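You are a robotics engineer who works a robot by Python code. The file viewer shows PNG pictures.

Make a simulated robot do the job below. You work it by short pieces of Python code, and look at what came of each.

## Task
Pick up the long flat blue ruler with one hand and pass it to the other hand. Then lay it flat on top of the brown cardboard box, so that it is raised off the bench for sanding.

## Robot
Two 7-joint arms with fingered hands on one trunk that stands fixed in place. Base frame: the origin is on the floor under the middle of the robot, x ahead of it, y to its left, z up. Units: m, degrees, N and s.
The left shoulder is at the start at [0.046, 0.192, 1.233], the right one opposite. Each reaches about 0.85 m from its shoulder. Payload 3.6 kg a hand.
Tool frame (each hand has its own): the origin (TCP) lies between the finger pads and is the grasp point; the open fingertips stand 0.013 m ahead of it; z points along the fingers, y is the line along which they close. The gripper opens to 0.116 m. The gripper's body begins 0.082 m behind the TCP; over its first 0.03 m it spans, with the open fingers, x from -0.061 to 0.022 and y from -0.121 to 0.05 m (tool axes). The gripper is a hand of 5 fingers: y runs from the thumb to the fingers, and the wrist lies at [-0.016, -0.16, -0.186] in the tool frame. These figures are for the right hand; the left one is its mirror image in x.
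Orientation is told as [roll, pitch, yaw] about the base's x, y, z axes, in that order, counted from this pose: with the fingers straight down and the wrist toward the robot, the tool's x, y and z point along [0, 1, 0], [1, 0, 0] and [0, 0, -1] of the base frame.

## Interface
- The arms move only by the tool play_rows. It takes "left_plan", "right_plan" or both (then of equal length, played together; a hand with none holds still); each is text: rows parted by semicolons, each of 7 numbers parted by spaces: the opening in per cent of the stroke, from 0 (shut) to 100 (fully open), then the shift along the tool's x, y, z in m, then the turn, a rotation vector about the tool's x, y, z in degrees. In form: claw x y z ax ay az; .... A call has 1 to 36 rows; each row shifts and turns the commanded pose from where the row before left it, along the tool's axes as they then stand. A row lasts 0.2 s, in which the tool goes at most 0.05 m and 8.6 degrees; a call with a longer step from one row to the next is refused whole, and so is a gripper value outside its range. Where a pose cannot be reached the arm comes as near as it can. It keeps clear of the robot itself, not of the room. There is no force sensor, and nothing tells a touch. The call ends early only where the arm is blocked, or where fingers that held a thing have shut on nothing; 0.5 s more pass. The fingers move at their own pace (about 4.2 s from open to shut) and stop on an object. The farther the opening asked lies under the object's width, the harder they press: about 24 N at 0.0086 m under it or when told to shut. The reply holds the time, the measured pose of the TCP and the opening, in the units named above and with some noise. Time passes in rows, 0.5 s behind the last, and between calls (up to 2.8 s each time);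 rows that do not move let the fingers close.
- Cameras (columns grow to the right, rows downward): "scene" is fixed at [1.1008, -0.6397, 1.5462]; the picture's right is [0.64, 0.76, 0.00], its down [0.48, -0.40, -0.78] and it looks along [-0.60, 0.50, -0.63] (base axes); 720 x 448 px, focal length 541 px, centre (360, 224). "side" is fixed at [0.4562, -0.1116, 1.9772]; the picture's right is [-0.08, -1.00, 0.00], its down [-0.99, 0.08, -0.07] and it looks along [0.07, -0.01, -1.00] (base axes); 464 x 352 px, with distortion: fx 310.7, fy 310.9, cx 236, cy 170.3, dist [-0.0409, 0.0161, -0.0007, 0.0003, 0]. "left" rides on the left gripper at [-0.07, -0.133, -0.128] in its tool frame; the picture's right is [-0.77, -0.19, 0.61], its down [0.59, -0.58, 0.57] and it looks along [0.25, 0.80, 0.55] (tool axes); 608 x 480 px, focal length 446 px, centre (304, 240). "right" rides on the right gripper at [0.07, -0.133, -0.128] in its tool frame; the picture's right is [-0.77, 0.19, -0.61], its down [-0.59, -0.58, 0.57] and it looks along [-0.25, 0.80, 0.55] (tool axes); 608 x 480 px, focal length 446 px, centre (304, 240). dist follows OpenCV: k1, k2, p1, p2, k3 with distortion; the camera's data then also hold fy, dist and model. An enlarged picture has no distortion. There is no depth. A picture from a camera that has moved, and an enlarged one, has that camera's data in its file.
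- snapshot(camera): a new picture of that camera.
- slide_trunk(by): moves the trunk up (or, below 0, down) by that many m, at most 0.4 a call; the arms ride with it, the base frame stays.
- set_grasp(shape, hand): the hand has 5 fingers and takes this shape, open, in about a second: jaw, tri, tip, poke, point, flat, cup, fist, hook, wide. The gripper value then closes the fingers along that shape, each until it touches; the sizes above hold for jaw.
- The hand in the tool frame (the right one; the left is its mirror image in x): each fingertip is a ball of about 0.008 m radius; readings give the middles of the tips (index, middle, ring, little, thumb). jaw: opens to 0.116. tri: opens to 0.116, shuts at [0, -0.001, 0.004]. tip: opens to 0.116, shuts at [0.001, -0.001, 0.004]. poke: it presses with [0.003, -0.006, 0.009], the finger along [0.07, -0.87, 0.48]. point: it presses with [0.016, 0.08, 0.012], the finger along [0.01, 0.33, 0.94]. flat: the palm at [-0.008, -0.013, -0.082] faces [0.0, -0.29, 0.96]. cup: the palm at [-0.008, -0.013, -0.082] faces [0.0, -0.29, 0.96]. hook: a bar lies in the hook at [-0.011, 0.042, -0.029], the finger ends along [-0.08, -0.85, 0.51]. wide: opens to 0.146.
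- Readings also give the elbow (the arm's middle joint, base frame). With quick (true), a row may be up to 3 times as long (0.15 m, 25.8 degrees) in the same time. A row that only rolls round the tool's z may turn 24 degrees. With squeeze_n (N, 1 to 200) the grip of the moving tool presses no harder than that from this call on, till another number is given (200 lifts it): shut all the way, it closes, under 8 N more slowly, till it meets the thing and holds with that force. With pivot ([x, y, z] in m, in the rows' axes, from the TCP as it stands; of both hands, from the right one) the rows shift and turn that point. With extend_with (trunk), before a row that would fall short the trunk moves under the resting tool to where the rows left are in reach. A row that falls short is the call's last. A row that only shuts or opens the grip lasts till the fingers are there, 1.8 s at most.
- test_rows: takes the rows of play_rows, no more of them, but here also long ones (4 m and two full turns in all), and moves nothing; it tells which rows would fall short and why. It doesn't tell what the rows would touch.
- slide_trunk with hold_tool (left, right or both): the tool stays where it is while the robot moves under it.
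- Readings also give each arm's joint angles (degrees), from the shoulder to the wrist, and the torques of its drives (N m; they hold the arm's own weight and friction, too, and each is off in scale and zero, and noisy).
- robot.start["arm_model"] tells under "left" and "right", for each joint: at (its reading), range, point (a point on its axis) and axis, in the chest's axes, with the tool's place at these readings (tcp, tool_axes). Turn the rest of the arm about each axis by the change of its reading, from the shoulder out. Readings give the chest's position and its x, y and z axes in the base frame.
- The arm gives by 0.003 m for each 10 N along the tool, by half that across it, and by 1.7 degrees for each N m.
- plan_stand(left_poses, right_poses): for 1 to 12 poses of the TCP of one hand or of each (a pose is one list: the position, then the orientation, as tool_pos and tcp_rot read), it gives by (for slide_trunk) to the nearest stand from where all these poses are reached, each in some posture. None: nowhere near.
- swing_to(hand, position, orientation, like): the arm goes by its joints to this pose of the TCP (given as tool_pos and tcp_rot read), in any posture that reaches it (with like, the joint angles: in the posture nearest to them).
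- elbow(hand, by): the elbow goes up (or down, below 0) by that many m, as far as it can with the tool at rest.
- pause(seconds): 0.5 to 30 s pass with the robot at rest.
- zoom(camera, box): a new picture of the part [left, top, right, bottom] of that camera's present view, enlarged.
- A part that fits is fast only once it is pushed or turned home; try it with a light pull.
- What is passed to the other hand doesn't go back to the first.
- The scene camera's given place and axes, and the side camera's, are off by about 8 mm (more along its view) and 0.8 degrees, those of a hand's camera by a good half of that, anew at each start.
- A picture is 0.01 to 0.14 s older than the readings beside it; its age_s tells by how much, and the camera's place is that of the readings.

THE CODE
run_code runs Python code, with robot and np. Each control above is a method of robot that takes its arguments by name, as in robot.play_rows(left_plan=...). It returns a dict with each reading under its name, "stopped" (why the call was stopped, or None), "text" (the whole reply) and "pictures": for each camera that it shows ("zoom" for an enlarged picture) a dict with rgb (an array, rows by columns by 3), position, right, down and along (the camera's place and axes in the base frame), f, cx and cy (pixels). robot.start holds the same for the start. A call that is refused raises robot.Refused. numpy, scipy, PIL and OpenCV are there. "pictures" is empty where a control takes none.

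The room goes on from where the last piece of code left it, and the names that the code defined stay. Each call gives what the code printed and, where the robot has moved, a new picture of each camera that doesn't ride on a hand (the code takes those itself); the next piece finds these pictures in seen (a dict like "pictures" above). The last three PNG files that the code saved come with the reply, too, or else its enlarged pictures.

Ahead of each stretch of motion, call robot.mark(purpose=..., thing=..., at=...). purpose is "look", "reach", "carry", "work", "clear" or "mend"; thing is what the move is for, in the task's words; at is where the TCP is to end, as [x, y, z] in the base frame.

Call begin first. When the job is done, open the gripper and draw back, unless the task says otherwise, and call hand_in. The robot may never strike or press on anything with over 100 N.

Request:
begin()

```text
The code runs in /workdir/runs/start0.
time_s: 0.0
left_tool_pos: [0.4993, 0.3749, 1.109]
left_tcp_rot: [-0.1, 0.1, 0.1]
left_finger_gap: 0.1161
left_shape: jaw
left_fingertips: [[-0.0091, 0.066, 0.0049], [0.0099, 0.0663, 0.005], [0.028, 0.066, -0.0007], [0.0448, 0.0656, -0.0196], [0.0001, -0.0669, 0.0042]]
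left_joint angles: [18.9, 62.2, 19.4, 117.7, 58.2, -87.5, 20.2]
left_joint torques: [11.53, 9.9, 5.23, 1.99, -0.47, 1.47, -0.11]
left_elbow: [0.1347, 0.4657, 1.1084]
right_tool_pos: [0.401, -0.4443, 1.1125]
right_tcp_rot: [0.0, 0.0, 0.1]
right_finger_gap: 0.1156
right_shape: jaw
right_fingertips: [[0.0087, 0.0658, 0.0056], [-0.0096, 0.0663, 0.0053], [-0.0279, 0.0669, -0.0001], [-0.0437, 0.0661, -0.0205], [-0.0002, -0.0675, 0.0041]]
right_joint angles: [-32.5, 77.6, 52.3, 120.7, 81.0, -62.0, 15.0]
right_joint torques: [2.39, 9.5, 7.47, 0.47, -0.32, 1.48, -0.02]
right_elbow: [-0.0301, -0.4983, 1.2058]
trunk travel left (down, up): [-0.426, 0.336]
chest position: [0.0187, 0.0002, 1.2333]
chest axes: [[0.998, -0.0002, -0.0635], [0.0002, 1.0, 0.0001], [0.0635, -0.0001, 0.998]]
at 0 s; pictures: scene, side
```

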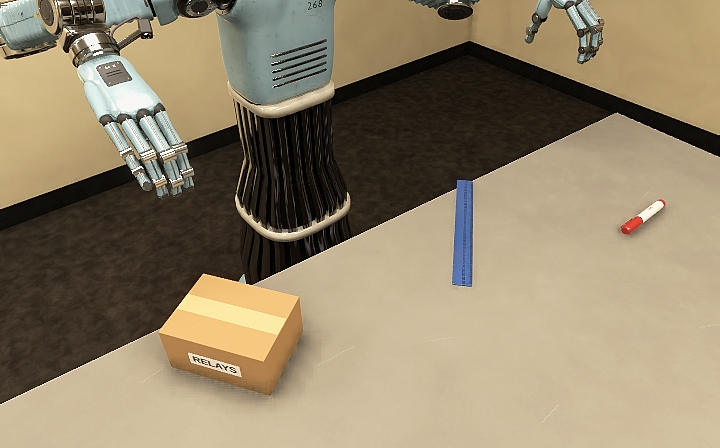

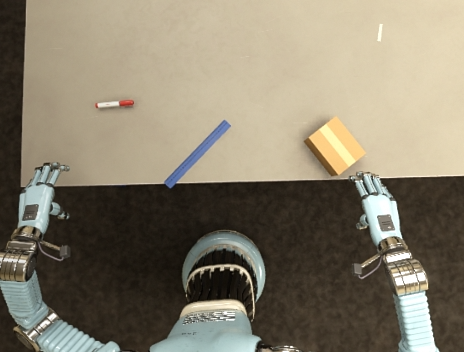

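```python
print(robot.start.keys())
print(robot.start['arm_model'])
for k,p in robot.start['pictures'].items():
    print(k,{a:b for a,b in p.items() if a!='rgb'})
z1=robot.zoom(camera='scene',box=[400,165,540,305])
z2=robot.zoom(camera='side',box=[150,105,250,205])
z3=robot.zoom(camera='scene',box=[140,255,320,410])
for z in (z1,z2,z3):
    print(z['text']); p=z['pictures']['zoom']; print(p['rgb'].shape,{a:b for a,b in p.items() if a!='rgb'})
```

```text
dict_keys(['stopped', 'text', 'time_s', 'left_tool_pos', 'left_tcp_rot', 'left_finger_gap', 'left_shape', 'left_fingertips', 'left_joint angles', 'left_joint torques', 'left_elbow', 'right_tool_pos', 'right_tcp_rot', 'right_finger_gap', 'right_shape', 'right_fingertips', 'right_joint angles', 'right_joint torques', 'right_elbow', 'trunk travel left (down, up)', 'chest position', 'chest axes', 'pictures', 'arm_model'])
{'left': {'at': [18.85, 62.2, 19.42, 117.65, 58.22, -87.47, 20.22], 'range': [[-66.0, 170.0], [-23.0, 147.0], [-147.0, 147.0], [2.0, 144.0], [-164.0, 164.0], [-115.0, 115.0], [-172.0, 172.0]], 'point': [[0.0198, 0.1246, 0.0001], [0.0263, 0.1924, 0.0011], [0.0476, 0.2741, -0.0391], [0.1214, 0.4669, -0.1163], [0.1952, 0.4586, -0.0545], [0.316, 0.3911, 0.0841], [0.3591, 0.3911, 0.0499]], 'axis': [[0.0001, -0.9554, -0.2955], [0.9463, -0.0955, 0.3089], [-0.2285, -0.8734, 0.4301], [0.5303, -0.4822, -0.6973], [-0.6171, 0.3445, -0.7075], [-0.2149, -0.9387, -0.2696], [-0.7834, 0.0009, 0.6215]], 'slides': [False, False, False, False, False, False, False], 'tcp': [0.4874, 0.3747, -0.0919], 'tool_axes': [[0.0001, 1.0, -0.0012], [0.9981, 0.0, 0.0624], [0.0624, -0.0012, -0.9981]]}, 'right': {'at': [-32.53, 77.56, 52.29, 120.65, 81.02, -62.02, 15.01], 'range': [[-66.0, 170.0], [-23.0, 147.0], [-147.0, 147.0], [2.0, 144.0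], [-164.0, 164.0], [-115.0, 115.0], [-172.0, 172.0]], 'point': [[0.0198, -0.1245, 0.0001], [0.0089, -0.1916, 0.0031], [-0.0159, -0.2809, -0.0101], [-0.0482, -0.4979, -0.0306], [0.041, -0.5052, 0.006], [0.2167, -0.4604, 0.08], [0.2599, -0.4604, 0.0458]], 'axis': [[-0.0001, -0.9553, 0.2956], [-0.8432, 0.159, 0.5136], [-0.2658, -0.9536, -0.1412], [-0.3812, -0.0306, 0.924], [0.8973, 0.2286, 0.3777], [0.1605, -0.9659, 0.2032], [0.7842, -0.0002, -0.6205]], 'slides': [False, False, False, False, False, False, False], 'tcp': [0.3884, -0.4443, -0.0958], 'tool_axes': [[0.0002, 1.0, -0.0001], [0.998, -0.0002, 0.0636], [0.0636, -0.0001, -0.998]]}}
scene {'position': array([ 1.1008, -0.6397,  1.5462]), 'right': array([0.6446, 0.7645, 0.    ]), 'down': array([ 0.4799, -0.4046, -0.7785]), 'along': array([-0.5952,  0.5018, -0.6277]), 'f': 540.7, 'cx': 360.0, 'cy': 224.0, 'age_s': 0.07}
right {'position': array([ 0.2673, -0.3742,  1.2427]), 'right': array([ 0.187 , -0.7689,  0.6115]), 'down': array([-0.5773, -0.5897, -0.5648]), 'along': array([ 0.7948, -0.2474, -0.5542]), 'f': 445.6, 'cx': 304.0, 'cy': 240.0, 'age_s': 0.047}
left {'position': array([0.3685, 0.3051, 1.2385]), 'right': array([-0.1869, -0.7692, -0.611 ]), 'down': array([-0.5786,  0.5888, -0.5644]), 'along': array([ 0.7939,  0.2481, -0.5551]), 'f': 445.6, 'cx': 304.0, 'cy': 240.0, 'age_s': 0.036}
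side {'position': array([ 0.4562, -0.1116,  1.9772]), 'right': array([-0.0845, -0.9964,  0.    ]), 'down': array([-0.9939,  0.0843, -0.0711]), 'along': array([ 0.0708, -0.006 , -0.9975]), 'f': 310.7, 'cx': 236.0, 'cy': 170.3, 'fy': 310.9, 'dist': array([-0.0409,  0.0161, -0.0007,  0.0003,  0.    ]), 'model': 'radial', 'age_s': 0.094}
3.20 times; it has an f, cx and cy of its own
(448, 720, 3) {'position': array([ 1.1008, -0.6397,  1.5462]), 'right': array([0.6446, 0.7645, 0.    ]), 'down': array([ 0.4799, -0.4046, -0.7785]), 'along': array([-0.5952,  0.5018, -0.6277]), 'f': 1730.1, 'cx': 8.0, 'cy': 188.8, 'age_s': 0.07}
3.53 times; it has an f, cx and cy of its own
(354, 464, 3) {'position': array([ 0.4562, -0.1116,  1.9772]), 'right': array([-0.0845, -0.9964,  0.    ]), 'down': array([-0.9939,  0.0843, -0.0711]), 'along': array([ 0.0708, -0.006 , -0.9975]), 'f': 1097.1, 'cx': 359.7, 'cy': 231.3, 'age_s': 0.094}
2.89 times; it has an f, cx and cy of its own
(448, 720, 3) {'position': array([ 1.1008, -0.6397,  1.5462]), 'right': array([0.6446, 0.7645, 0.    ]), 'down': array([ 0.4799, -0.4046, -0.7785]), 'along': array([-0.5952,  0.5018, -0.6277]), 'f': 1562.7, 'cx': 735.7, 'cy': -89.6, 'age_s': 0.07}
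at 0 s; pictures: 002_zoom.png, 003_zoom.png, 004_zoom.png
```

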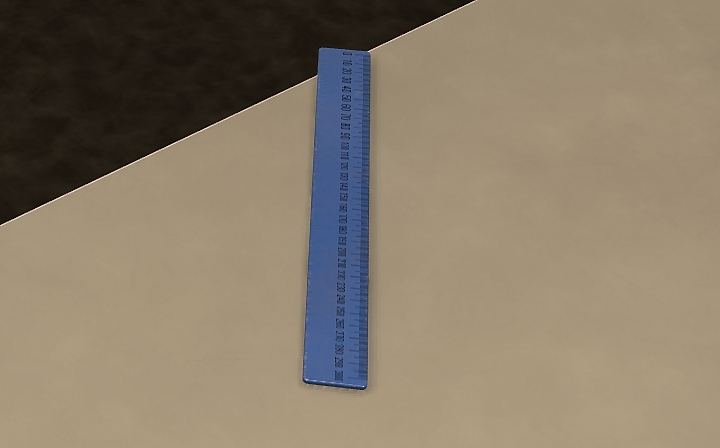

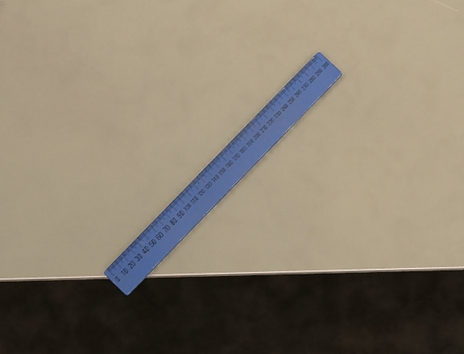

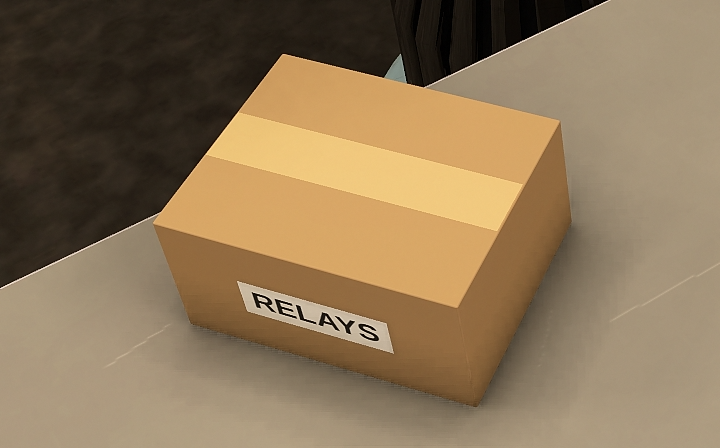

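```python
from PIL import Image
def ray(p,u,v):
    d=np.array(p['along'])+np.array(p['right'])*(u-p['cx'])/p['f']+np.array(p['down'])*(v-p['cy'])/p.get('fy',p['f'])
    return np.array(p['position']),d/np.linalg.norm(d)
def tri(rs):
    A=np.zeros((3,3));b=np.zeros(3)
    for o,d in rs:
        M=np.eye(3)-np.outer(d,d);A+=M;b+=M@o
    x=np.linalg.solve(A,b)
    return x,[round(float(np.linalg.norm(np.cross(x-o,d))),4) for o,d in rs]
def onz(p,u,v,z):
    o,d=ray(p,u,v);return o+d*(z-o[2])/d[2]
def proj(p,X):
    d=np.array(X)-p['position'];w=d@p['along']
    return np.array([p['cx']+p['f']*(d@p['right'])/w,p['cy']+p.get('fy',p['f'])*(d@p['down'])/w])
np.set_printoptions(precision=4,suppress=True)
P1=z1['pictures']['zoom'];P2=z2['pictures']['zoom'];P3=z3['pictures']['zoom']
for a,b in [((318.5,47.5),(128,296)),((371,51),(104,273.5)),((367.5,386),(319,51)),((303,380),(342.5,74))]:
    print(tri([ray(P1,*a),ray(P2,*b)]))
z4=robot.zoom(camera='side',box=[295,108,375,186]);P4=z4['pictures']['zoom']
Image.fromarray(P4['rgb']).save('a.png')
Image.fromarray(robot.start['pictures']['left']['rgb']).save('b.png')
Image.fromarray(robot.start['pictures']['right']['rgb']).save('c.png')
```

```text
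(array([0.4972, 0.1229, 0.8971]), [0.0121, 0.0121])
(array([0.522 , 0.1454, 0.8971]), [0.0129, 0.0129])
(array([ 0.7242, -0.0865,  0.8923]), [0.0092, 0.0092])
(array([ 0.6988, -0.1081,  0.8914]), [0.0089, 0.0089])
at 0 s; pictures: a.png, b.png, c.png
```

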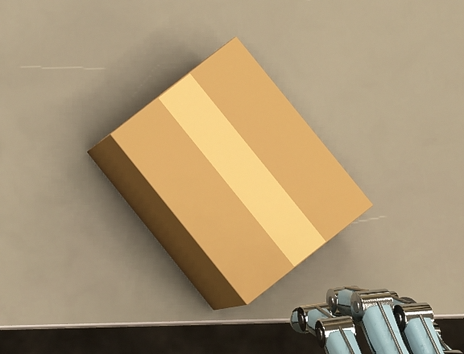

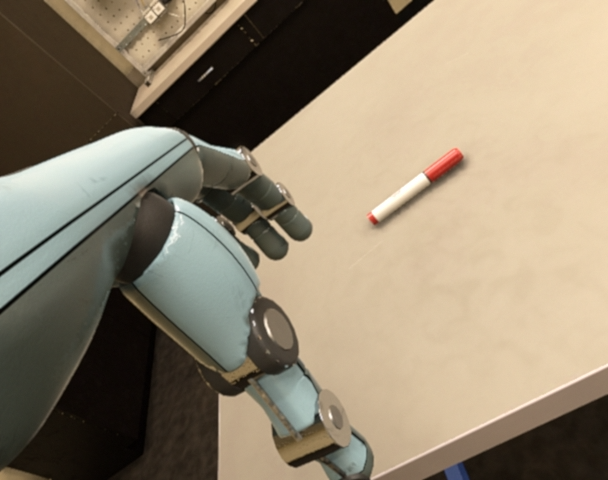

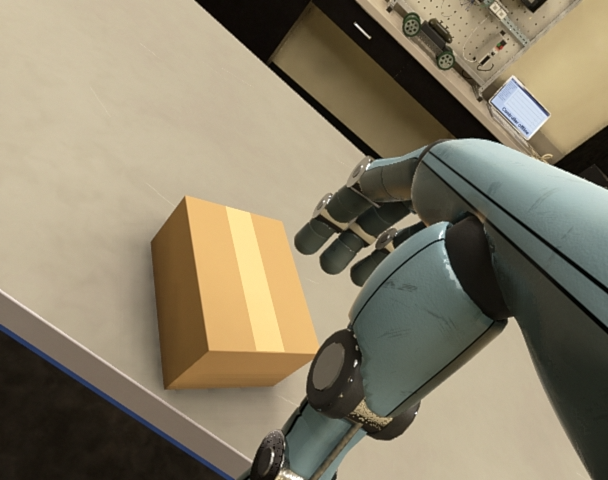

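```python
def Z(cam,box,name=None):
    p=robot.zoom(camera=cam,box=box)['pictures']['zoom']
    if name: Image.fromarray(p['rgb']).save(name)
    return p
P5=Z('scene',[440,260,490,295],'a.png')
P6=Z('scene',[95,110,215,210],'b.png')
P7=Z('scene',[510,0,630,75],'c.png')
```

```text
at 0 s; pictures: a.png, b.png, c.png
```

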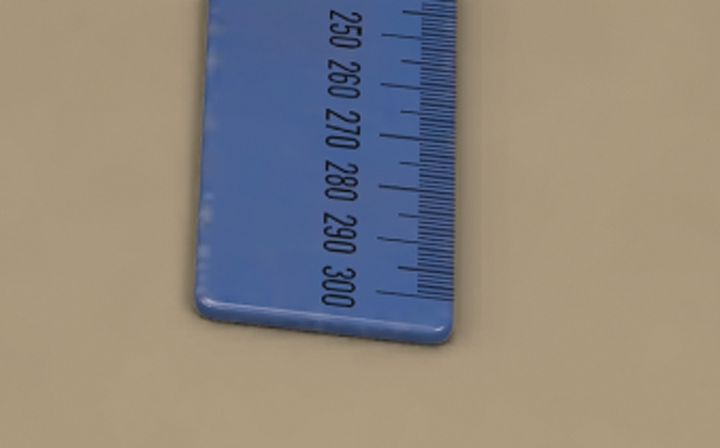

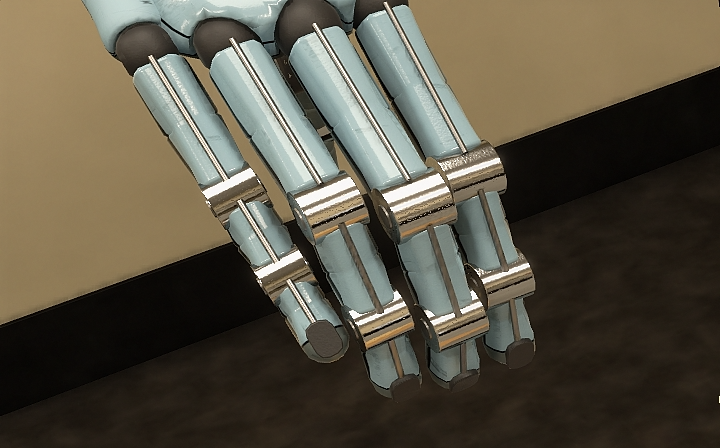

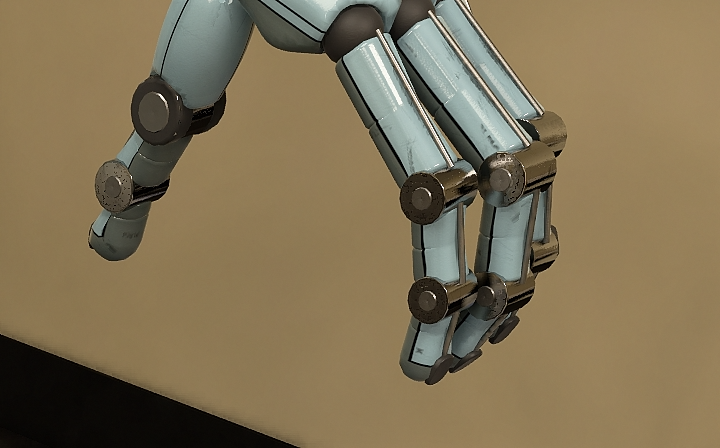

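```python
from scipy.spatial.transform import Rotation as Rot
import cv2
R0=np.array([[0,1,0],[1,0,0],[0,0,-1.]]).T
def Rof(rpy): return Rot.from_euler('xyz',rpy,degrees=True).as_matrix()@R0
def rpyof(R): return Rot.from_matrix(R@R0.T).as_euler('xyz',degrees=True)
def tips(r,h): return np.array(r[h+'_tool_pos'])+np.array(r[h+'_fingertips'])@Rof(r[h+'_tcp_rot']).T
S=robot.start
def overlay(p,pts,name=None,rad=None):
    im=np.ascontiguousarray(p['rgb']).copy()
    for X in pts:
        u=proj(p,X); 
        w=(np.array(X)-p['position'])@p['along']
        if w<=0 or np.abs(u).max()>5000: continue
        cv2.circle(im,(int(round(u[0])),int(round(u[1]))),2,(255,0,0),-1)
        if rad: cv2.circle(im,(int(round(u[0])),int(round(u[1]))),int(p['f']*rad/w),(255,0,0),1)
    if name: Image.fromarray(im).save(name)
    return im
P8=Z('side',[10,155,90,230]);P9=Z('side',[335,165,415,240])
a=overlay(P8,tips(S,'left'),rad=.008);b=overlay(P9,tips(S,'right'),rad=.008)
Image.fromarray(np.hstack([a,b])).resize((1856,708)).save('a.png')
Image.fromarray(np.hstack([overlay(P6,tips(S,'right'),rad=.008),overlay(P7,tips(S,'left'),rad=.008)])).save('b.png')
P10=Z('scene',[600,185,690,245]);P11=Z('side',[85,82,145,127]);P12=Z('left',[350,135,480,238])
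im=np.zeros((480,720+464+608,3),np.uint8);im[:448,:720]=P10['rgb'];im[:354,720:1184]=P11['rgb'][:354];im[:,1184:]=P12['rgb']
Image.fromarray(im).save('c.png')
```

```text
at 0 s; pictures: a.png, b.png, c.png
```

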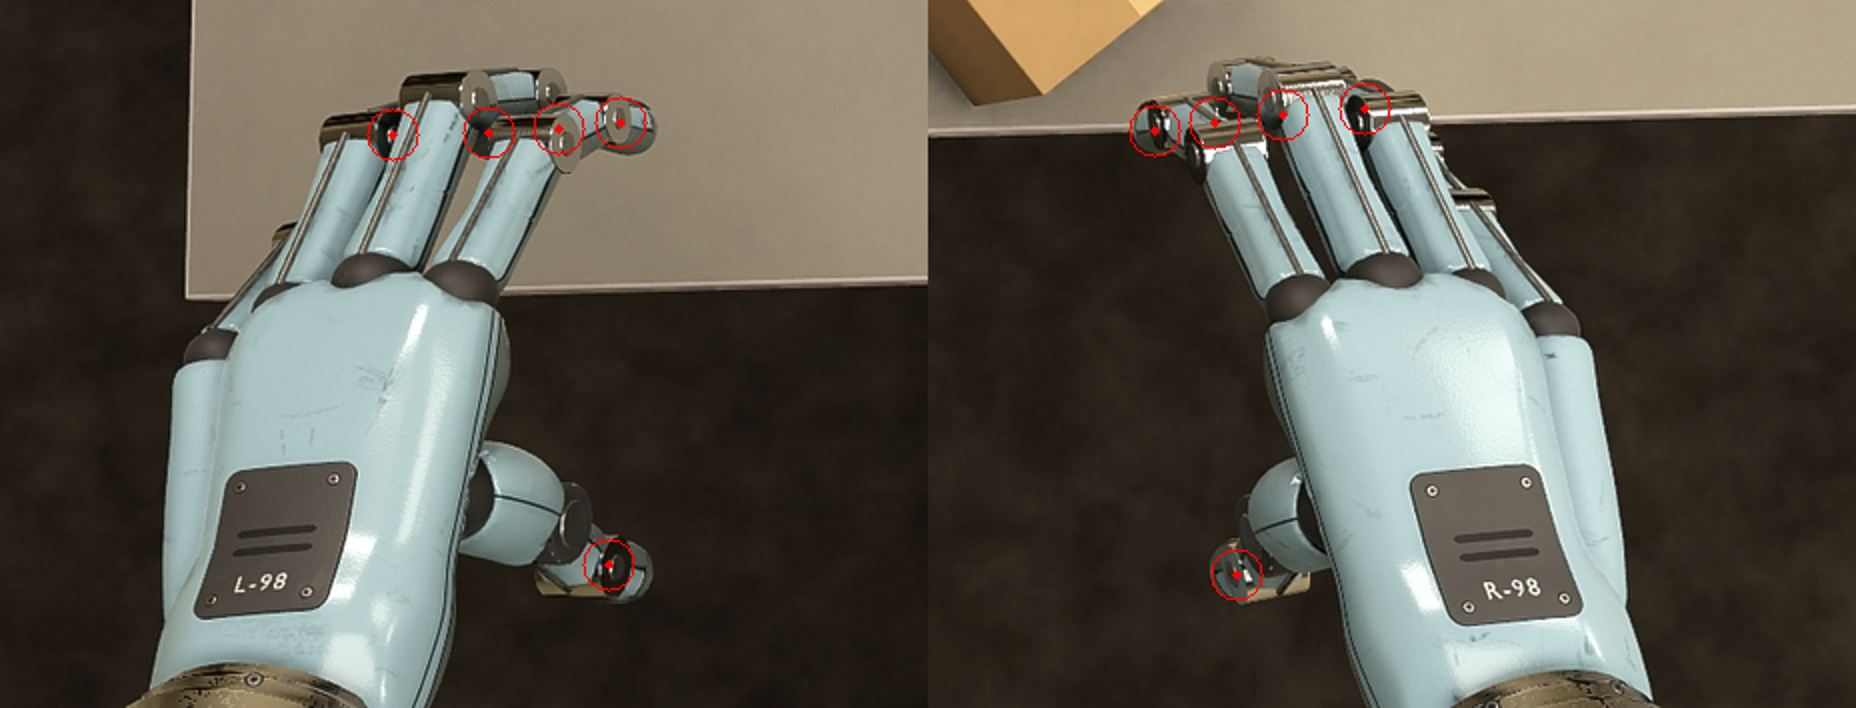

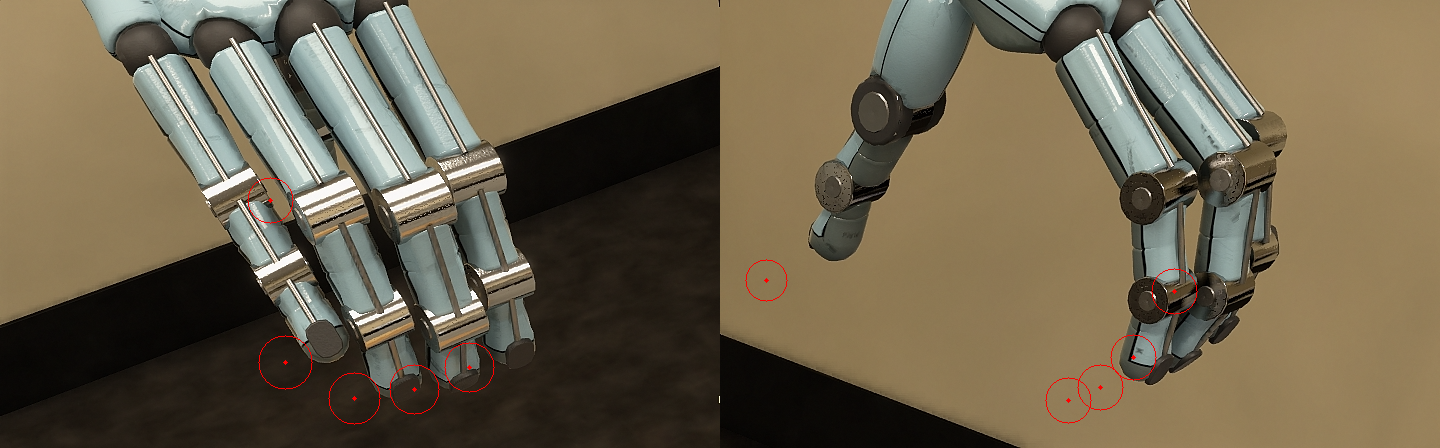

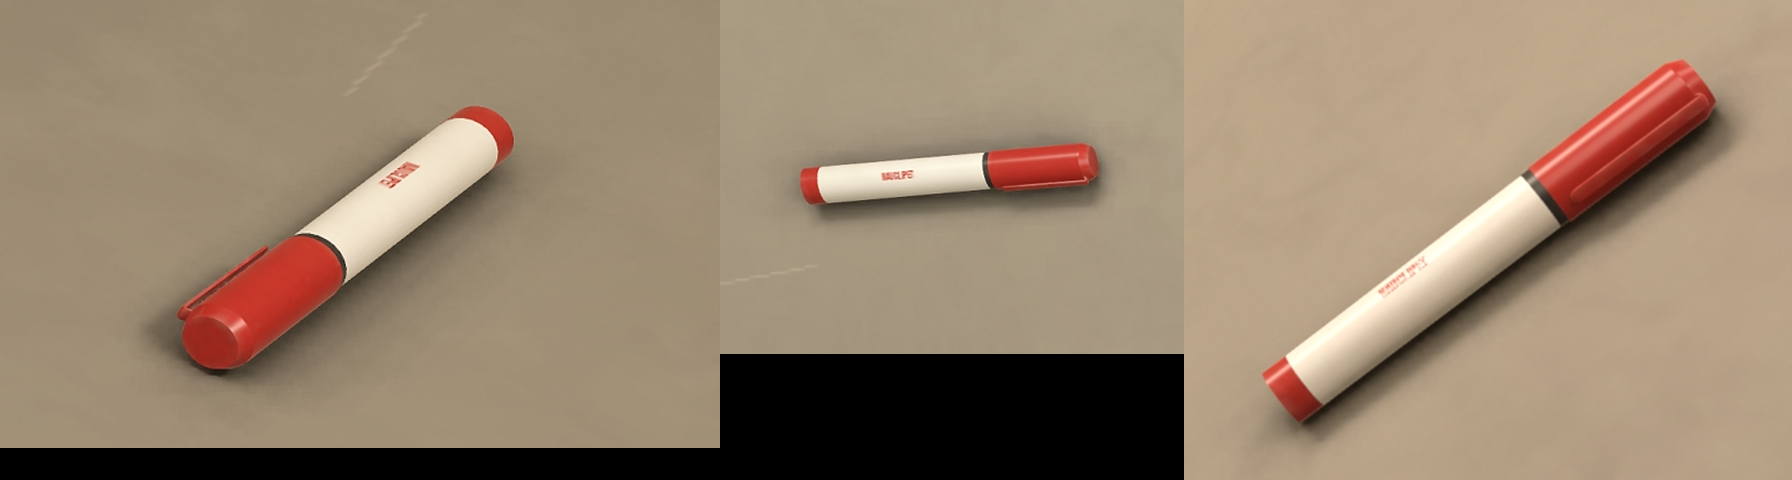

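```python
PL=S['pictures']['left'];PR=S['pictures']['right']
P13=Z('left',[200,150,340,270]);P14=Z('right',[270,170,410,290])
a=overlay(P13,tips(S,'left'),rad=.008);b=overlay(P14,tips(S,'right'),rad=.008)
Image.fromarray(np.hstack([a,b])).save('a.png')
P15=Z('right',[120,180,340,400],'b.png')
P16=Z('scene',[570,90,670,150],'c.png')
```

```text
at 0 s; pictures: a.png, b.png, c.png
```

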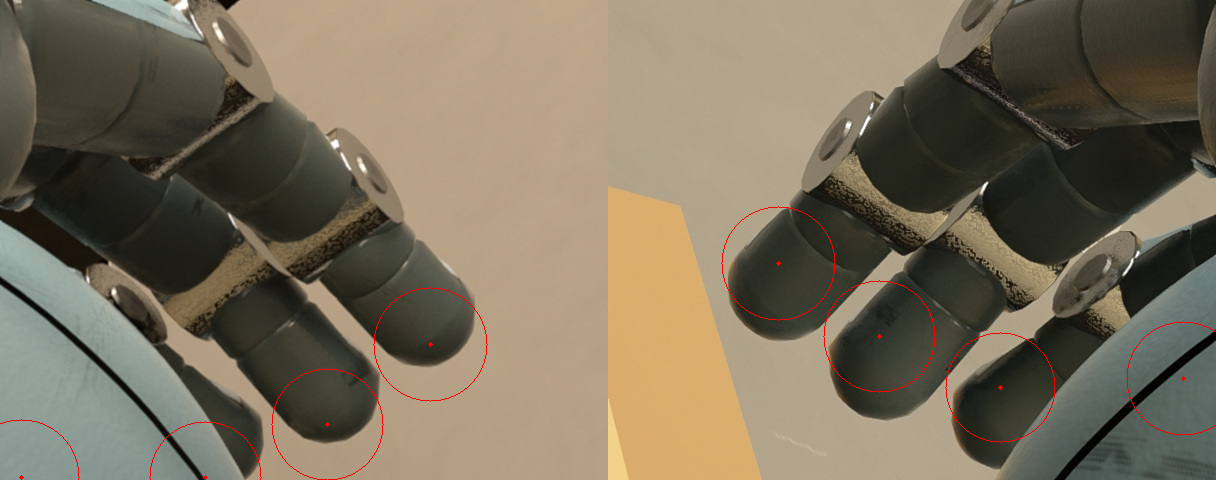

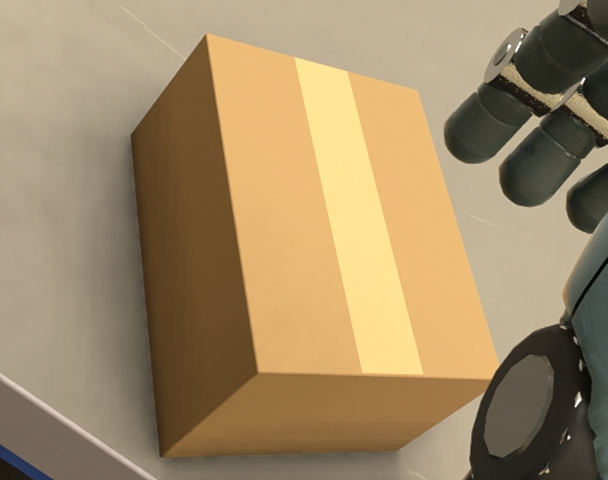

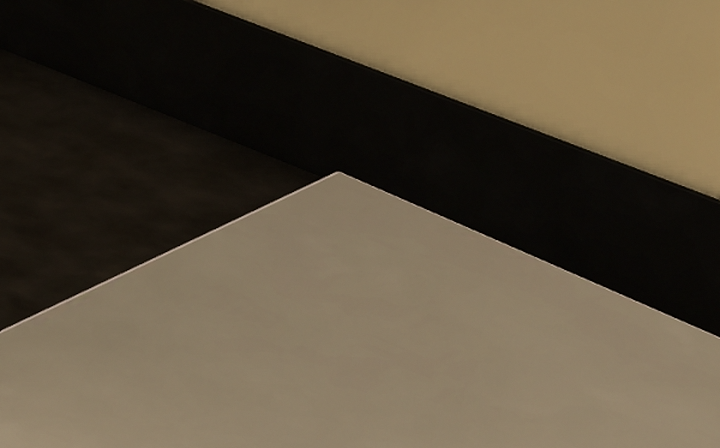

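```python
from scipy.optimize import least_squares
CAMS=['scene','side','left','right']
def corr(p,c):
    R=np.array([p['right'],p['down'],p['along']]).T
    U,_,Vt=np.linalg.svd(R);R=U@Vt
    q=dict(p);q['position']=np.array(p['position'])+R@c[:3]
    R2=R@Rot.from_rotvec(c[3:6]).as_matrix()
    q['right'],q['down'],q['along']=R2.T
    return q
names=['zt','rx','ry','ra','rL','rW','bx','by','ba','bL','bW','bH','m1x','m1y','m2x','m2y','mr','tx','ty','ta']
x0=np.r_[np.zeros(24),[.89,.61,.02,-.85,.308,.034,.58,-.47,.6,.17,.135,.09,.8,.25,.8,.35,.009,.53,.63,0]]
def G(x): return dict(zip(names,x[24:]))
def rul(s,t,h=.003): 
    return lambda g: np.array([g['rx']+s*g['rL']/2*np.cos(g['ra'])-t*g['rW']/2*np.sin(g['ra']),g['ry']+s*g['rL']/2*np.sin(g['ra'])+t*g['rW']/2*np.cos(g['ra']),g['zt']+h])
def box(s,t,h): 
    return lambda g: np.array([g['bx']+s*g['bL']/2*np.cos(g['ba'])-t*g['bW']/2*np.sin(g['ba']),g['by']+s*g['bL']/2*np.sin(g['ba'])+t*g['bW']/2*np.cos(g['ba']),g['zt']+h*g['bH']])
def fix(X): return lambda g: np.array(X)
TR=np.array([[0.009,0.066,0.005],[-0.01,0.066,0.0045],[-0.028,0.067,0],[-0.044,0.066,-0.02],[0,-0.067,0.004]])
tl=np.array(S['left_tool_pos'])+(TR*[-1,1,1])@Rof(S['left_tcp_rot']).T
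tr=np.array(S['right_tool_pos'])+TR@Rof(S['right_tcp_rot']).T
OBS=[]
def add(cam,p,f,uv,s): OBS.append((cam,{k:v for k,v in p.items() if k!='rgb'},f,np.array(uv,float),s))
for (s,t),a,b in zip([(-1,-1),(-1,1),(1,1),(1,-1)],[(318.5,47),(371,51),(367.5,387),(302.5,381)],[(128,296.5),(103.5,273.5),(319,50.5),(343,74)]):
    add('scene',P1,rul(s,t),a,1);add('side',P2,rul(s,t),b,1)
A,B,C,D=(-1,1),(1,1),(1,-1),(-1,-1)
for k,h,uv in [(A,1,(283,54)),(B,1,(560,121)),(C,1,(458,307)),(D,1,(153,223)),(B,0,(571,224)),(C,0,(476,406)),(D,0,(191,322))]: add('scene',P3,box(*k,h),uv,1 if h else 1.5)
for k,h,uv in [(A,1,(247,304)),(B,1,(111,133)),(C,1,(237,37)),(D,1,(373,205)),(B,0,(88,151)),(A,0,(215,309))]: add('side',P4,box(*k,h),uv,1)
for k,h,uv in [(A,1,(258,373)),(B,1,(207,34)),(C,1,(417,90)),(B,0,(131,135)),(A,0,(161,457)),(D,0,(399,451))]: add('right',P15,box(*k,h),uv,1.5)
m1=lambda g:np.array([g['m1x'],g['m1y'],g['zt']+g['mr']]);m2=lambda g:np.array([g['m2x'],g['m2y'],g['zt']+g['mr']])
add('scene',P10,m1,(212,342),2);add('side',P11,m1,(1093-720,161),2);add('left',P12,m1,(1699-1184,82),3)
add('scene',P10,m2,(481,138),4);add('side',P11,m2,(806-720,187),2);add('left',P12,m2,(1282-1184,399),3)
tc=lambda g:np.array([g['tx'],g['ty'],g['zt']])
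add('scene',P16,tc,(338,171),3);add('side',P8,tc,(93,149),2)
add('scene',P7,fix(tl[4]),(114,238),4);add('scene',P7,fix(tl[0]),(421,360),4)
for i,uv in [(0,(509,344)),(1,(454,366)),(2,(395,374)),(3,(324,339))]: add('scene',P6,fix(tr[i]),uv,4)
add('side',P8,fix(tl[0]),(315,64.5),2);add('side',P8,fix(tl[4]),(312,285),3)
add('side',P9,fix(tr[0]),(114,63),2);add('side',P9,fix(tr[4]),(155,284),3)
add('left',P13,fix(tl[0]),(422,313),4);add('left',P13,fix(tl[1]),(326,390),4)
add('right',P14,fix(tr[0]),(782-608,288),4);add('right',P14,fix(tr[1]),(882-608,366),4)
EXTRA=[]
def res(x):
    g=G(x);r=[]
    for cam,p,f,uv,s in OBS:
        i=CAMS.index(cam); r+=list((proj(corr(p,x[6*i:6*i+6]),f(g))-uv)/s)
    for i in range(4):
        k=1 if i<2 else .6
        r+=list(x[6*i:6*i+3]/(np.array([.006,.006,.012])*k))+list(x[6*i+3:6*i+6]/(np.radians(.6)*k))
    r.append((g['mr']-.009)/.001);r.append(g['ta']/1.)
    for e in EXTRA: r+=list(e(x))
    return np.array(r)
def fit():
    global sol,g,CC
    sol=least_squares(res,x0,x_scale=.01);g=G(sol.x);CC={c:sol.x[6*i:6*i+6] for i,c in enumerate(CAMS)}
    sd=np.sqrt(np.diag(np.linalg.inv(sol.jac.T@sol.jac)))
    print('cost',sol.cost,len(sol.fun))
    print({n:(round(v,4),round(s,4)) for n,v,s in zip(names,sol.x[24:].tolist(),sd[24:].tolist())})
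    for c in CAMS: print(c,CC[c][:3],np.degrees(CC[c][3:]))
fit();print(np.round(sol.fun,1))
```

```text
cost 16.90282333360096 124
{'zt': (0.8799, 0.0009), 'rx': (0.6052, 0.0008), 'ry': (0.0148, 0.0007), 'ra': (-0.8512, 0.0023), 'rL': (0.3118, 0.0008), 'rW': (0.0341, 0.0005), 'bx': (0.5823, 0.0008), 'by': (-0.4587, 0.0005), 'ba': (0.5708, 0.0022), 'bL': (0.1591, 0.0005), 'bW': (0.1185, 0.0004), 'bH': (0.0792, 0.0005), 'm1x': (0.8106, 0.001), 'm1y': (0.2316, 0.0012), 'm2x': (0.8102, 0.0011), 'm2y': (0.3664, 0.0012), 'mr': (0.0084, 0.0007), 'tx': (0.5436, 0.0015), 'ty': (0.6603, 0.0021), 'ta': (0.0, 1.0)}
scene [-0.0023 -0.0016  0.0049] [-0.6136 -0.8285 -0.2199]
side [-0.0013 -0.002  -0.0022] [-0.1055 -0.0548  0.2186]
left [ 0.0014  0.0054 -0.0078] [ 0.2178 -0.1599  0.023 ]
right [ 0.0009 -0.004   0.0055] [-0.0011 -0.1877  0.0757]
[-0.1 -0.2 -0.6 -0.1 -0.8  0.3 -0.4 -0.7  0.2  0.3  0.2 -0.1 -0.1 -1.
  0.5 -0.6 -0.   0.4 -0.1  0.6 -0.8  0.   0.2 -0.5  0.2 -1.   0.6  0.8
  0.1  0.7  0.6  0.2  0.1  0.4 -0.7 -0.9  0.2  0.3 -0.2 -0.  -0.7  0.6
  0.4 -0.2 -0.1 -0.   0.2  0.3  0.4  0.2 -0.1  0.5 -1.  -0.5  0.1  0.4
 -0.6  0.4  0.5  0.1  0.  -1.1  0.8  0.1 -0.8 -0.5  0.1 -0.2  0.1 -0.
  0.2  0.6  0.4  0.7  0.4 -0.7 -0.3 -0.8  0.   0.2  0.4 -0.   0.4  0.2
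 -0.2  0.2  0.6 -0.1  0.5 -0.1  0.9  0.4 -0.7  0.2 -0.8 -0.2  1.  -0.2
 -0.4 -0.3  0.4 -1.  -1.4 -0.4 -0.2 -0.3 -0.2 -0.2 -0.1  0.4  0.4  1.5
 -1.1  0.6 -0.4  0.1  0.2 -1.1  0.8 -0.  -0.5  0.2 -0.6  0. ]
at 0 s; pictures: none, as the robot has not moved
```

```python
q=corr(P5,CC['scene'])
im=cv2.resize(P5['rgb'][200:400,150:500],None,fx=4,fy=4,interpolation=cv2.INTER_CUBIC)
Image.fromarray(im).save('a.png')
X=rul(1,0,0)(g);print('px per mm up',proj(q,X+[0,0,.001])-proj(q,X),'along',proj(q,X+.001*np.array([np.cos(g['ra']),np.sin(g['ra']),0]))-proj(q,X))
print('width',np.linalg.norm(onz(q,201,150,.883)-onz(q,455,172,.883)), '50mm',np.linalg.norm(onz(q,382,34,.884)-onz(q,376,291,.884)))
AM=S['arm_model']
def fk(h,qd,r=S):
    m=AM[h];Rm=np.eye(3);t=np.zeros(3);pts=[]
    for a0,a,p,ax in zip(m['at'],qd,m['point'],m['axis']):
        p=np.array(p);ax=np.array(ax)/np.linalg.norm(ax);pts.append(Rm@p+t)
        Rj=Rot.from_rotvec(ax*np.radians(a-a0)).as_matrix()
        t=t+Rm@(p-Rj@p);Rm=Rm@Rj
    Cx=np.array(r['chest axes']).T;c=np.array(r['chest position'])
    return c+Cx@(Rm@m['tcp']+t),Cx@Rm@np.array(m['tool_axes']).T,np.array(pts)@Cx.T+c
def ik(h,pos,R,q0):
    rg=np.array(AM[h]['range'])
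    def f(qd):
        p,Rr,_=fk(h,qd);return np.r_[(p-pos)*1000,Rot.from_matrix(Rr@R.T).as_rotvec()*300,(qd-q0)*.01]
    s=least_squares(f,np.clip(q0,rg[:,0]+1,rg[:,1]-1),bounds=(rg[:,0],rg[:,1]));return s.x,np.linalg.norm(s.fun[:6])
qL=np.array(S['left_joint angles']);qR=np.array(S['right_joint angles'])
for h,q0,ps in [('left',qL,[([.6,.02,.893],41),([.55,0,.98],0),([.55,0,.98],-45),([.52,0,.98],-90)]),('right',qR,[([.6,-.1,.98],45),([.62,0,.98],90),([.63,-.53,.965],33),([.494,-.515,.965],-57)])]:
    for p,y in ps:
        q0,e=ik(h,np.array(p),Rof([0,0,y]),q0);print(h,p,y,q0.round(0),round(e,2),fk(h,q0)[2][3])
        print('   ',robot.plan_stand(**{h+'_poses':[p+[0,0,y]]})['text'])
```

```text
px per mm up [ 0.8607 -5.2847] along [-0.1518  5.4134]
width 0.03397836780140457 50mm 0.04985381903714594
left [0.6, 0.02, 0.893] 41 [  51.    2.  -40.   73.  -16. -103.   82.] 0.0 [0.2866 0.1473 1.0322]
    by: -0.1
left [0.55, 0, 0.98] 0 [ 46.  20. -39. 112.   7. -98.  54.] 0.0 [0.2828 0.2489 1.0317]
    by: 0.0
left [0.55, 0, 0.98] -45 [ 43.  31. -28. 106.  47. -71.   6.] 0.0 [0.2668 0.3137 1.0433]
    by: 0.0
left [0.52, 0, 0.98] -90 [ 49.  27. -20.  83.  82. -86. -51.] 0.0 [0.2963 0.2839 1.062 ]
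    by: -0.1
right [0.6, -0.1, 0.98] 45 [ 41.  34. -14.  94.  58. -72. -15.] 0.0 [ 0.2576 -0.3317  1.046 ]
    by: 0.0
right [0.62, 0, 0.98] 90 [ 68.  17. -12.  40.  75. -88. -74.] 0.01 [ 0.3523 -0.2096  1.1377]
    by: -0.2
right [0.63, -0.53, 0.965] 33 [ 66.  51.  77.  11.   3. -78. -88.] 25.11 [ 0.2785 -0.4062  1.1964]
    by: None
right [0.494, -0.515, 0.965] -57 [ 77.  -8.  99. 108. -44. -55. -34.] 0.0 [ 0.3375 -0.1064  1.1273]
    by: 0.0
at 0 s; pictures: scene, side, a.png
```

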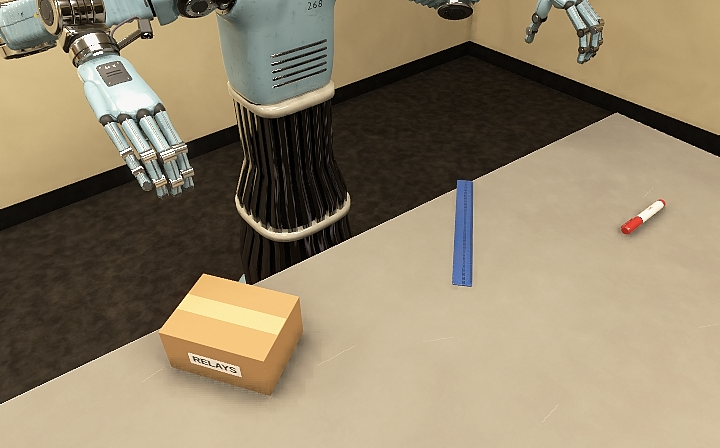

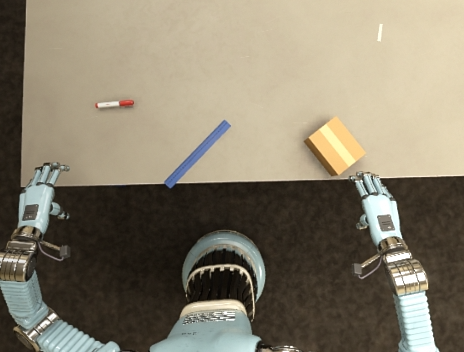

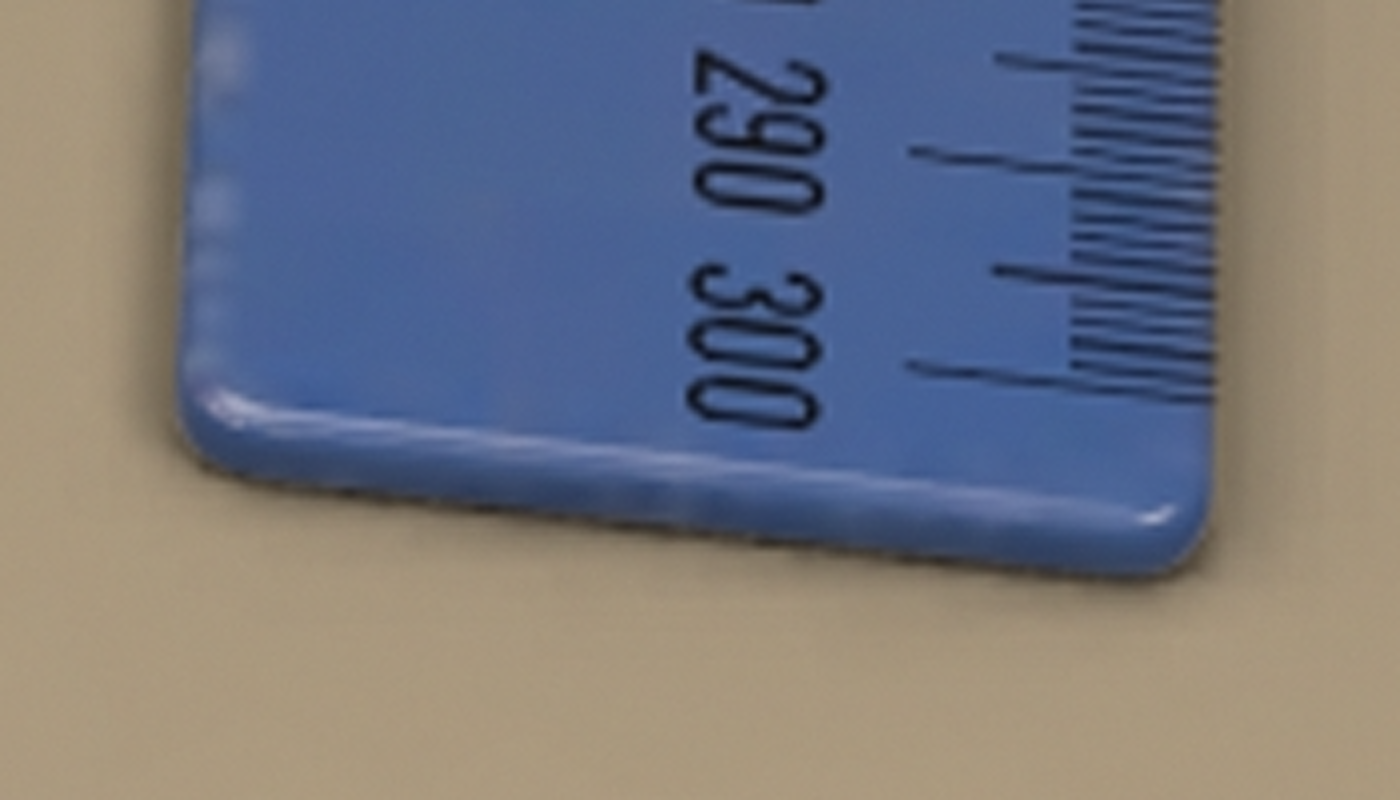

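```python
from scipy.spatial.transform import Slerp
CMD={h:(np.array(S[h+'_tool_pos']),Rof([0,0,0])) for h in ('left','right')}
GR={'left':100,'right':100}
def Ry(d): return Rot.from_rotvec([0,np.radians(d),0]).as_matrix()
def Rx(d): return Rot.from_rotvec([np.radians(d),0,0]).as_matrix()
def ori(h,yaw,tilt=0,pitch=0):
    # tilt>0: little-finger side goes down
    return Rof([0,0,yaw])@Ry(tilt if h=='right' else -tilt)@Rx(pitch)
def rows(start,poses,gs):
    p,R=start;out=[]
    for (p2,R2),gg in zip(poses,gs):
        d=R.T@(p2-p);w=Rot.from_matrix(R.T@R2).as_rotvec(degrees=True)
        out.append('%.2f %.5f %.5f %.5f %.3f %.3f %.3f'%(gg,*d,*w));p,R=p2,R2
    return '; '.join(out)
def ease(n,a=.25):
    t=(np.arange(n)+.5)/n;v=np.minimum(1,np.minimum(t,1-t)/a+.1);return np.cumsum(v)/v.sum()
def bez(start,end,n,ctrl=(),a=.25,rspan=(0,1)):
    pts=np.array([start[0],*ctrl,end[0]]);u=np.linspace(0,1,400)
    from math import comb
    k=len(pts)-1;Bz=sum(comb(k,i)*(u**i*(1-u)**(k-i))[:,None]*pts[i] for i in range(k+1))
    L=np.r_[0,np.cumsum(np.linalg.norm(np.diff(Bz,axis=0),axis=1))]+u*1e-9;L/=L[-1]
    sl=Slerp([0,1],Rot.from_matrix([start[1],end[1]]))
    return [(np.array([np.interp(s,L,Bz[:,j]) for j in range(3)]),sl(np.clip((s-rspan[0])/(rspan[1]-rspan[0]),0,1)).as_matrix()) for s in ease(n,a)]
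print((TR@ori('right',0,8).T)[:,2],((TR*[-1,1,1])@ori('left',0,3).T)[:,2])
for yaw in (15,):
  u=np.array([np.sin(np.radians(yaw)),-np.cos(np.radians(yaw)),0])
  for sep,tl_,tr_ in [(.19,3,8),(.17,3,8),(.16,3,8),(.15,3,8),(.14,3,8),(.15,5,12),(.14,5,12)]:
    pl=np.array([.59,.02,.96])
    l=bez(CMD['left'],(pl,ori('left',yaw,tl_)),14);r=bez(CMD['right'],(pl+u*sep,ori('right',yaw,tr_)),14)
    print(yaw,sep,tl_,tr_,robot.test_rows(left_plan=rows(CMD['left'],l,[30]*14),right_plan=rows(CMD['right'],r,[50]*14))['text'])
P17=Z('side',[335,225,425,300],'a.png');P18=Z('scene',[60,0,200,90],'b.png')
```

```text
[-0.0037 -0.0058 -0.0039  0.0137 -0.004 ] [-0.0045 -0.005  -0.0015  0.0177 -0.004 ]
15 0.19 3 8 every row is in reach
left fingertips at the last pose, as now bent (base frame): [[0.657, 0.028, 0.958], [0.652, 0.046, 0.957], [0.647, 0.064, 0.961], [0.643, 0.08, 0.98], [0.526, 0.002, 0.958]]
right fingertips at the last pose, as now bent (base frame): [[0.7, -0.137, 0.957], [0.705, -0.156, 0.954], [0.71, -0.173, 0.957], [0.715, -0.191, 0.974], [0.574, -0.181, 0.957]]
15 0.17 3 8 every row is in reach
left fingertips at the last pose, as now bent (base frame): [[0.657, 0.028, 0.958], [0.652, 0.046, 0.957], [0.647, 0.064, 0.961], [0.643, 0.08, 0.98], [0.526, 0.002, 0.958]]
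right fingertips at the last pose, as now bent (base frame): [[0.695, -0.118, 0.957], [0.7, -0.136, 0.954], [0.705, -0.154, 0.957], [0.71, -0.172, 0.974], [0.569, -0.161, 0.957]]
15 0.16 3 8 every row is in reach
left fingertips at the last pose, as now bent (base frame): [[0.657, 0.028, 0.958], [0.652, 0.046, 0.957], [0.647, 0.064, 0.961], [0.643, 0.08, 0.98], [0.526, 0.002, 0.958]]
right fingertips at the last pose, as now bent (base frame): [[0.692, -0.108, 0.957], [0.697, -0.126, 0.954], [0.702, -0.144, 0.957], [0.707, -0.162, 0.974], [0.566, -0.151, 0.957]]
15 0.15 3 8 every row is in reach
left fingertips at the last pose, as now bent (base frame): [[0.657, 0.028, 0.958], [0.652, 0.046, 0.957], [0.647, 0.064, 0.961], [0.643, 0.08, 0.98], [0.526, 0.002, 0.958]]
right fingertips at the last pose, as now bent (base frame): [[0.69, -0.099, 0.957], [0.695, -0.117, 0.954], [0.7, -0.135, 0.957], [0.704, -0.153, 0.974], [0.564, -0.142, 0.957]]
15 0.14 3 8 every row is in reach
left fingertips at the last pose, as now bent (base frame): [[0.657, 0.028, 0.958], [0.652, 0.046, 0.957], [0.647, 0.064, 0.961], [0.643, 0.08, 0.98], [0.526, 0.002, 0.958]]
right fingertips at the last pose, as now bent (base frame): [[0.687, -0.089, 0.957], [0.692, -0.107, 0.954], [0.697, -0.125, 0.956], [0.702, -0.143, 0.974], [0.561, -0.132, 0.956]]
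15 0.15 5 12 every row is in reach
left fingertips at the last pose, as now bent (base frame): [[0.657, 0.028, 0.958], [0.652, 0.046, 0.956], [0.647, 0.064, 0.96], [0.642, 0.081, 0.978], [0.526, 0.002, 0.958]]
right fingertips at the last pose, as now bent (base frame): [[0.69, -0.098, 0.958], [0.695, -0.116, 0.954], [0.699, -0.134, 0.955], [0.704, -0.153, 0.971], [0.564, -0.142, 0.957]]
15 0.14 5 12 every row is in reach
left fingertips at the last pose, as now bent (base frame): [[0.657, 0.028, 0.958], [0.652, 0.046, 0.956], [0.647, 0.064, 0.96], [0.642, 0.081, 0.978], [0.526, 0.002, 0.958]]
right fingertips at the last pose, as now bent (base frame): [[0.687, -0.089, 0.958], [0.692, -0.107, 0.954], [0.697, -0.125, 0.955], [0.702, -0.144, 0.971], [0.561, -0.132, 0.957]]
at 0 s; pictures: scene, side, a.png, b.png
```

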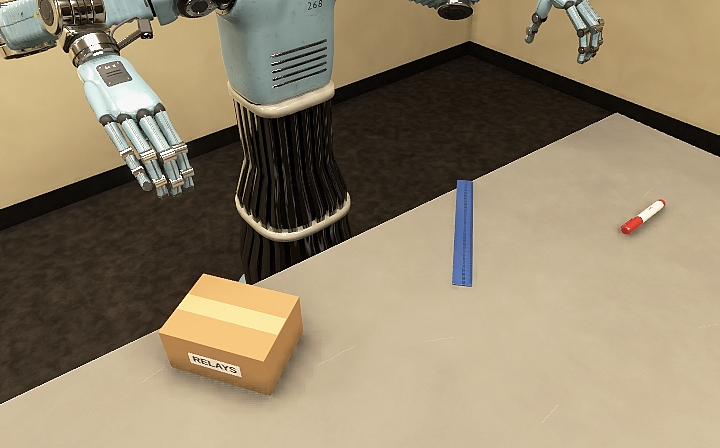

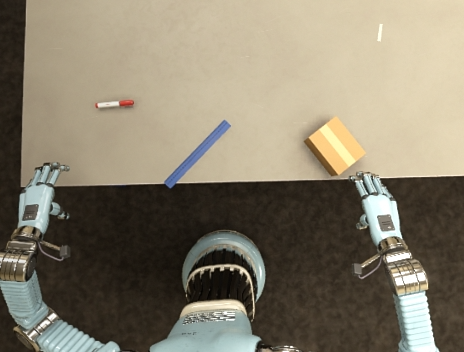

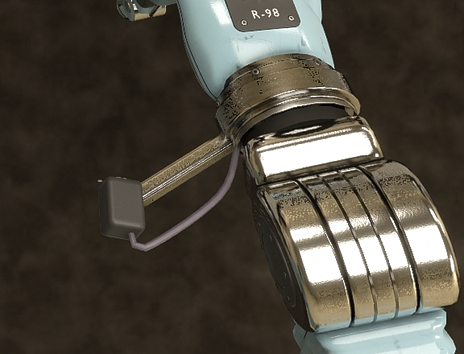

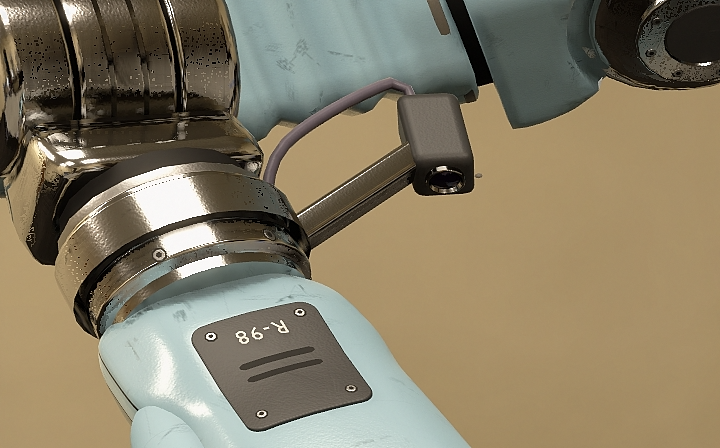

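```python
q=corr(P17,CC['side'])
for uv in [(102,178),(100,233),(142,183),(145,235),(131,248)]:
    print(Rof(S['right_tcp_rot']).T@(onz(q,*uv,1.245)-S['right_tool_pos']))
print('lens',Rof(S['right_tcp_rot']).T@(corr(PR,CC['right'])['position']-S['right_tool_pos']),Rof(S['left_tcp_rot']).T@(corr(PL,CC['left'])['position']-S['left_tool_pos']))
print(proj(q,corr(PR,CC['right'])['position']),proj(q,PR['position']))
yaw=15
for sep in (.12,.1,.06):
    pl=np.array([.59,.02,.96])
    l=bez(CMD['left'],(pl,ori('left',yaw,3)),14);r=bez(CMD['right'],(pl+u*sep,ori('right',yaw,8)),14)
    print(yaw,sep,robot.test_rows(left_plan=rows(CMD['left'],l,[30]*14),right_plan=rows(CMD['right'],r,[50]*14))['text'].split('\nleft fingertips')[0])
ur=np.array([np.cos(g['ra']),np.sin(g['ra']),0]);rc=np.array([g['rx'],g['ry'],g['zt']])
yawL=np.degrees(g['ra'])+90
pg=rc-.03*ur+[0,0,.012]
l=bez(CMD['left'],(pg,ori('left',yawL,3)),16,ctrl=[pg+[0,0,.15]],rspan=(0,.8))
print(pg,robot.test_rows(left_plan=rows(CMD['left'],l,[50]*16))['text'])
for y,p in [(-57.3,[.485,-.521,.965]),(-20,[.54,-.57,.965]),(32.7,[.528,-.375,.965])]:
    r=bez(CMD['right'],(np.array([.63,-.13,.99]),ori('right',15,8)),8);r+=bez(r[-1],(np.array(p),ori('right',y,8)),16)
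    print(y,robot.test_rows(right_plan=rows(CMD['right'],r,[50]*24))['text'])
```

```text
[ 0.0777 -0.1332 -0.1325]
[ 0.0818 -0.1601 -0.1325]
[ 0.0579 -0.1375 -0.1325]
[ 0.0594 -0.1632 -0.1325]
[ 0.0672 -0.1689 -0.1325]
lens [ 0.0706 -0.1268 -0.1299] [-0.0696 -0.1408 -0.1296]
[112.5038 162.6916] [114.8011 176.3658]
15 0.12 every row is in reach
15 0.1 every row is in reach
15 0.06 every row is in reach
[0.5854 0.0374 0.8919] every row is in reach
left fingertips at the last pose, as now bent (base frame): [[0.641, 0.073, 0.889], [0.629, 0.088, 0.888], [0.617, 0.101, 0.892], [0.606, 0.114, 0.911], [0.535, -0.008, 0.89]]
-57.3 every row is in reach
right fingertips at the last pose, as now bent (base frame): [[0.529, -0.571, 0.962], [0.513, -0.582, 0.959], [0.497, -0.592, 0.962], [0.481, -0.602, 0.979], [0.449, -0.464, 0.962]]
-20 every row is in reach
right fingertips at the last pose, as now bent (base frame): [[0.605, -0.584, 0.962], [0.599, -0.601, 0.959], [0.592, -0.619, 0.962], [0.586, -0.636, 0.979], [0.477, -0.547, 0.962]]
32.7 every row is in reach
right fingertips at the last pose, as now bent (base frame): [[0.578, -0.331, 0.962], [0.588, -0.347, 0.959], [0.598, -0.363, 0.962], [0.608, -0.379, 0.979], [0.471, -0.411, 0.962]]
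at 0 s; pictures: scene, side
```

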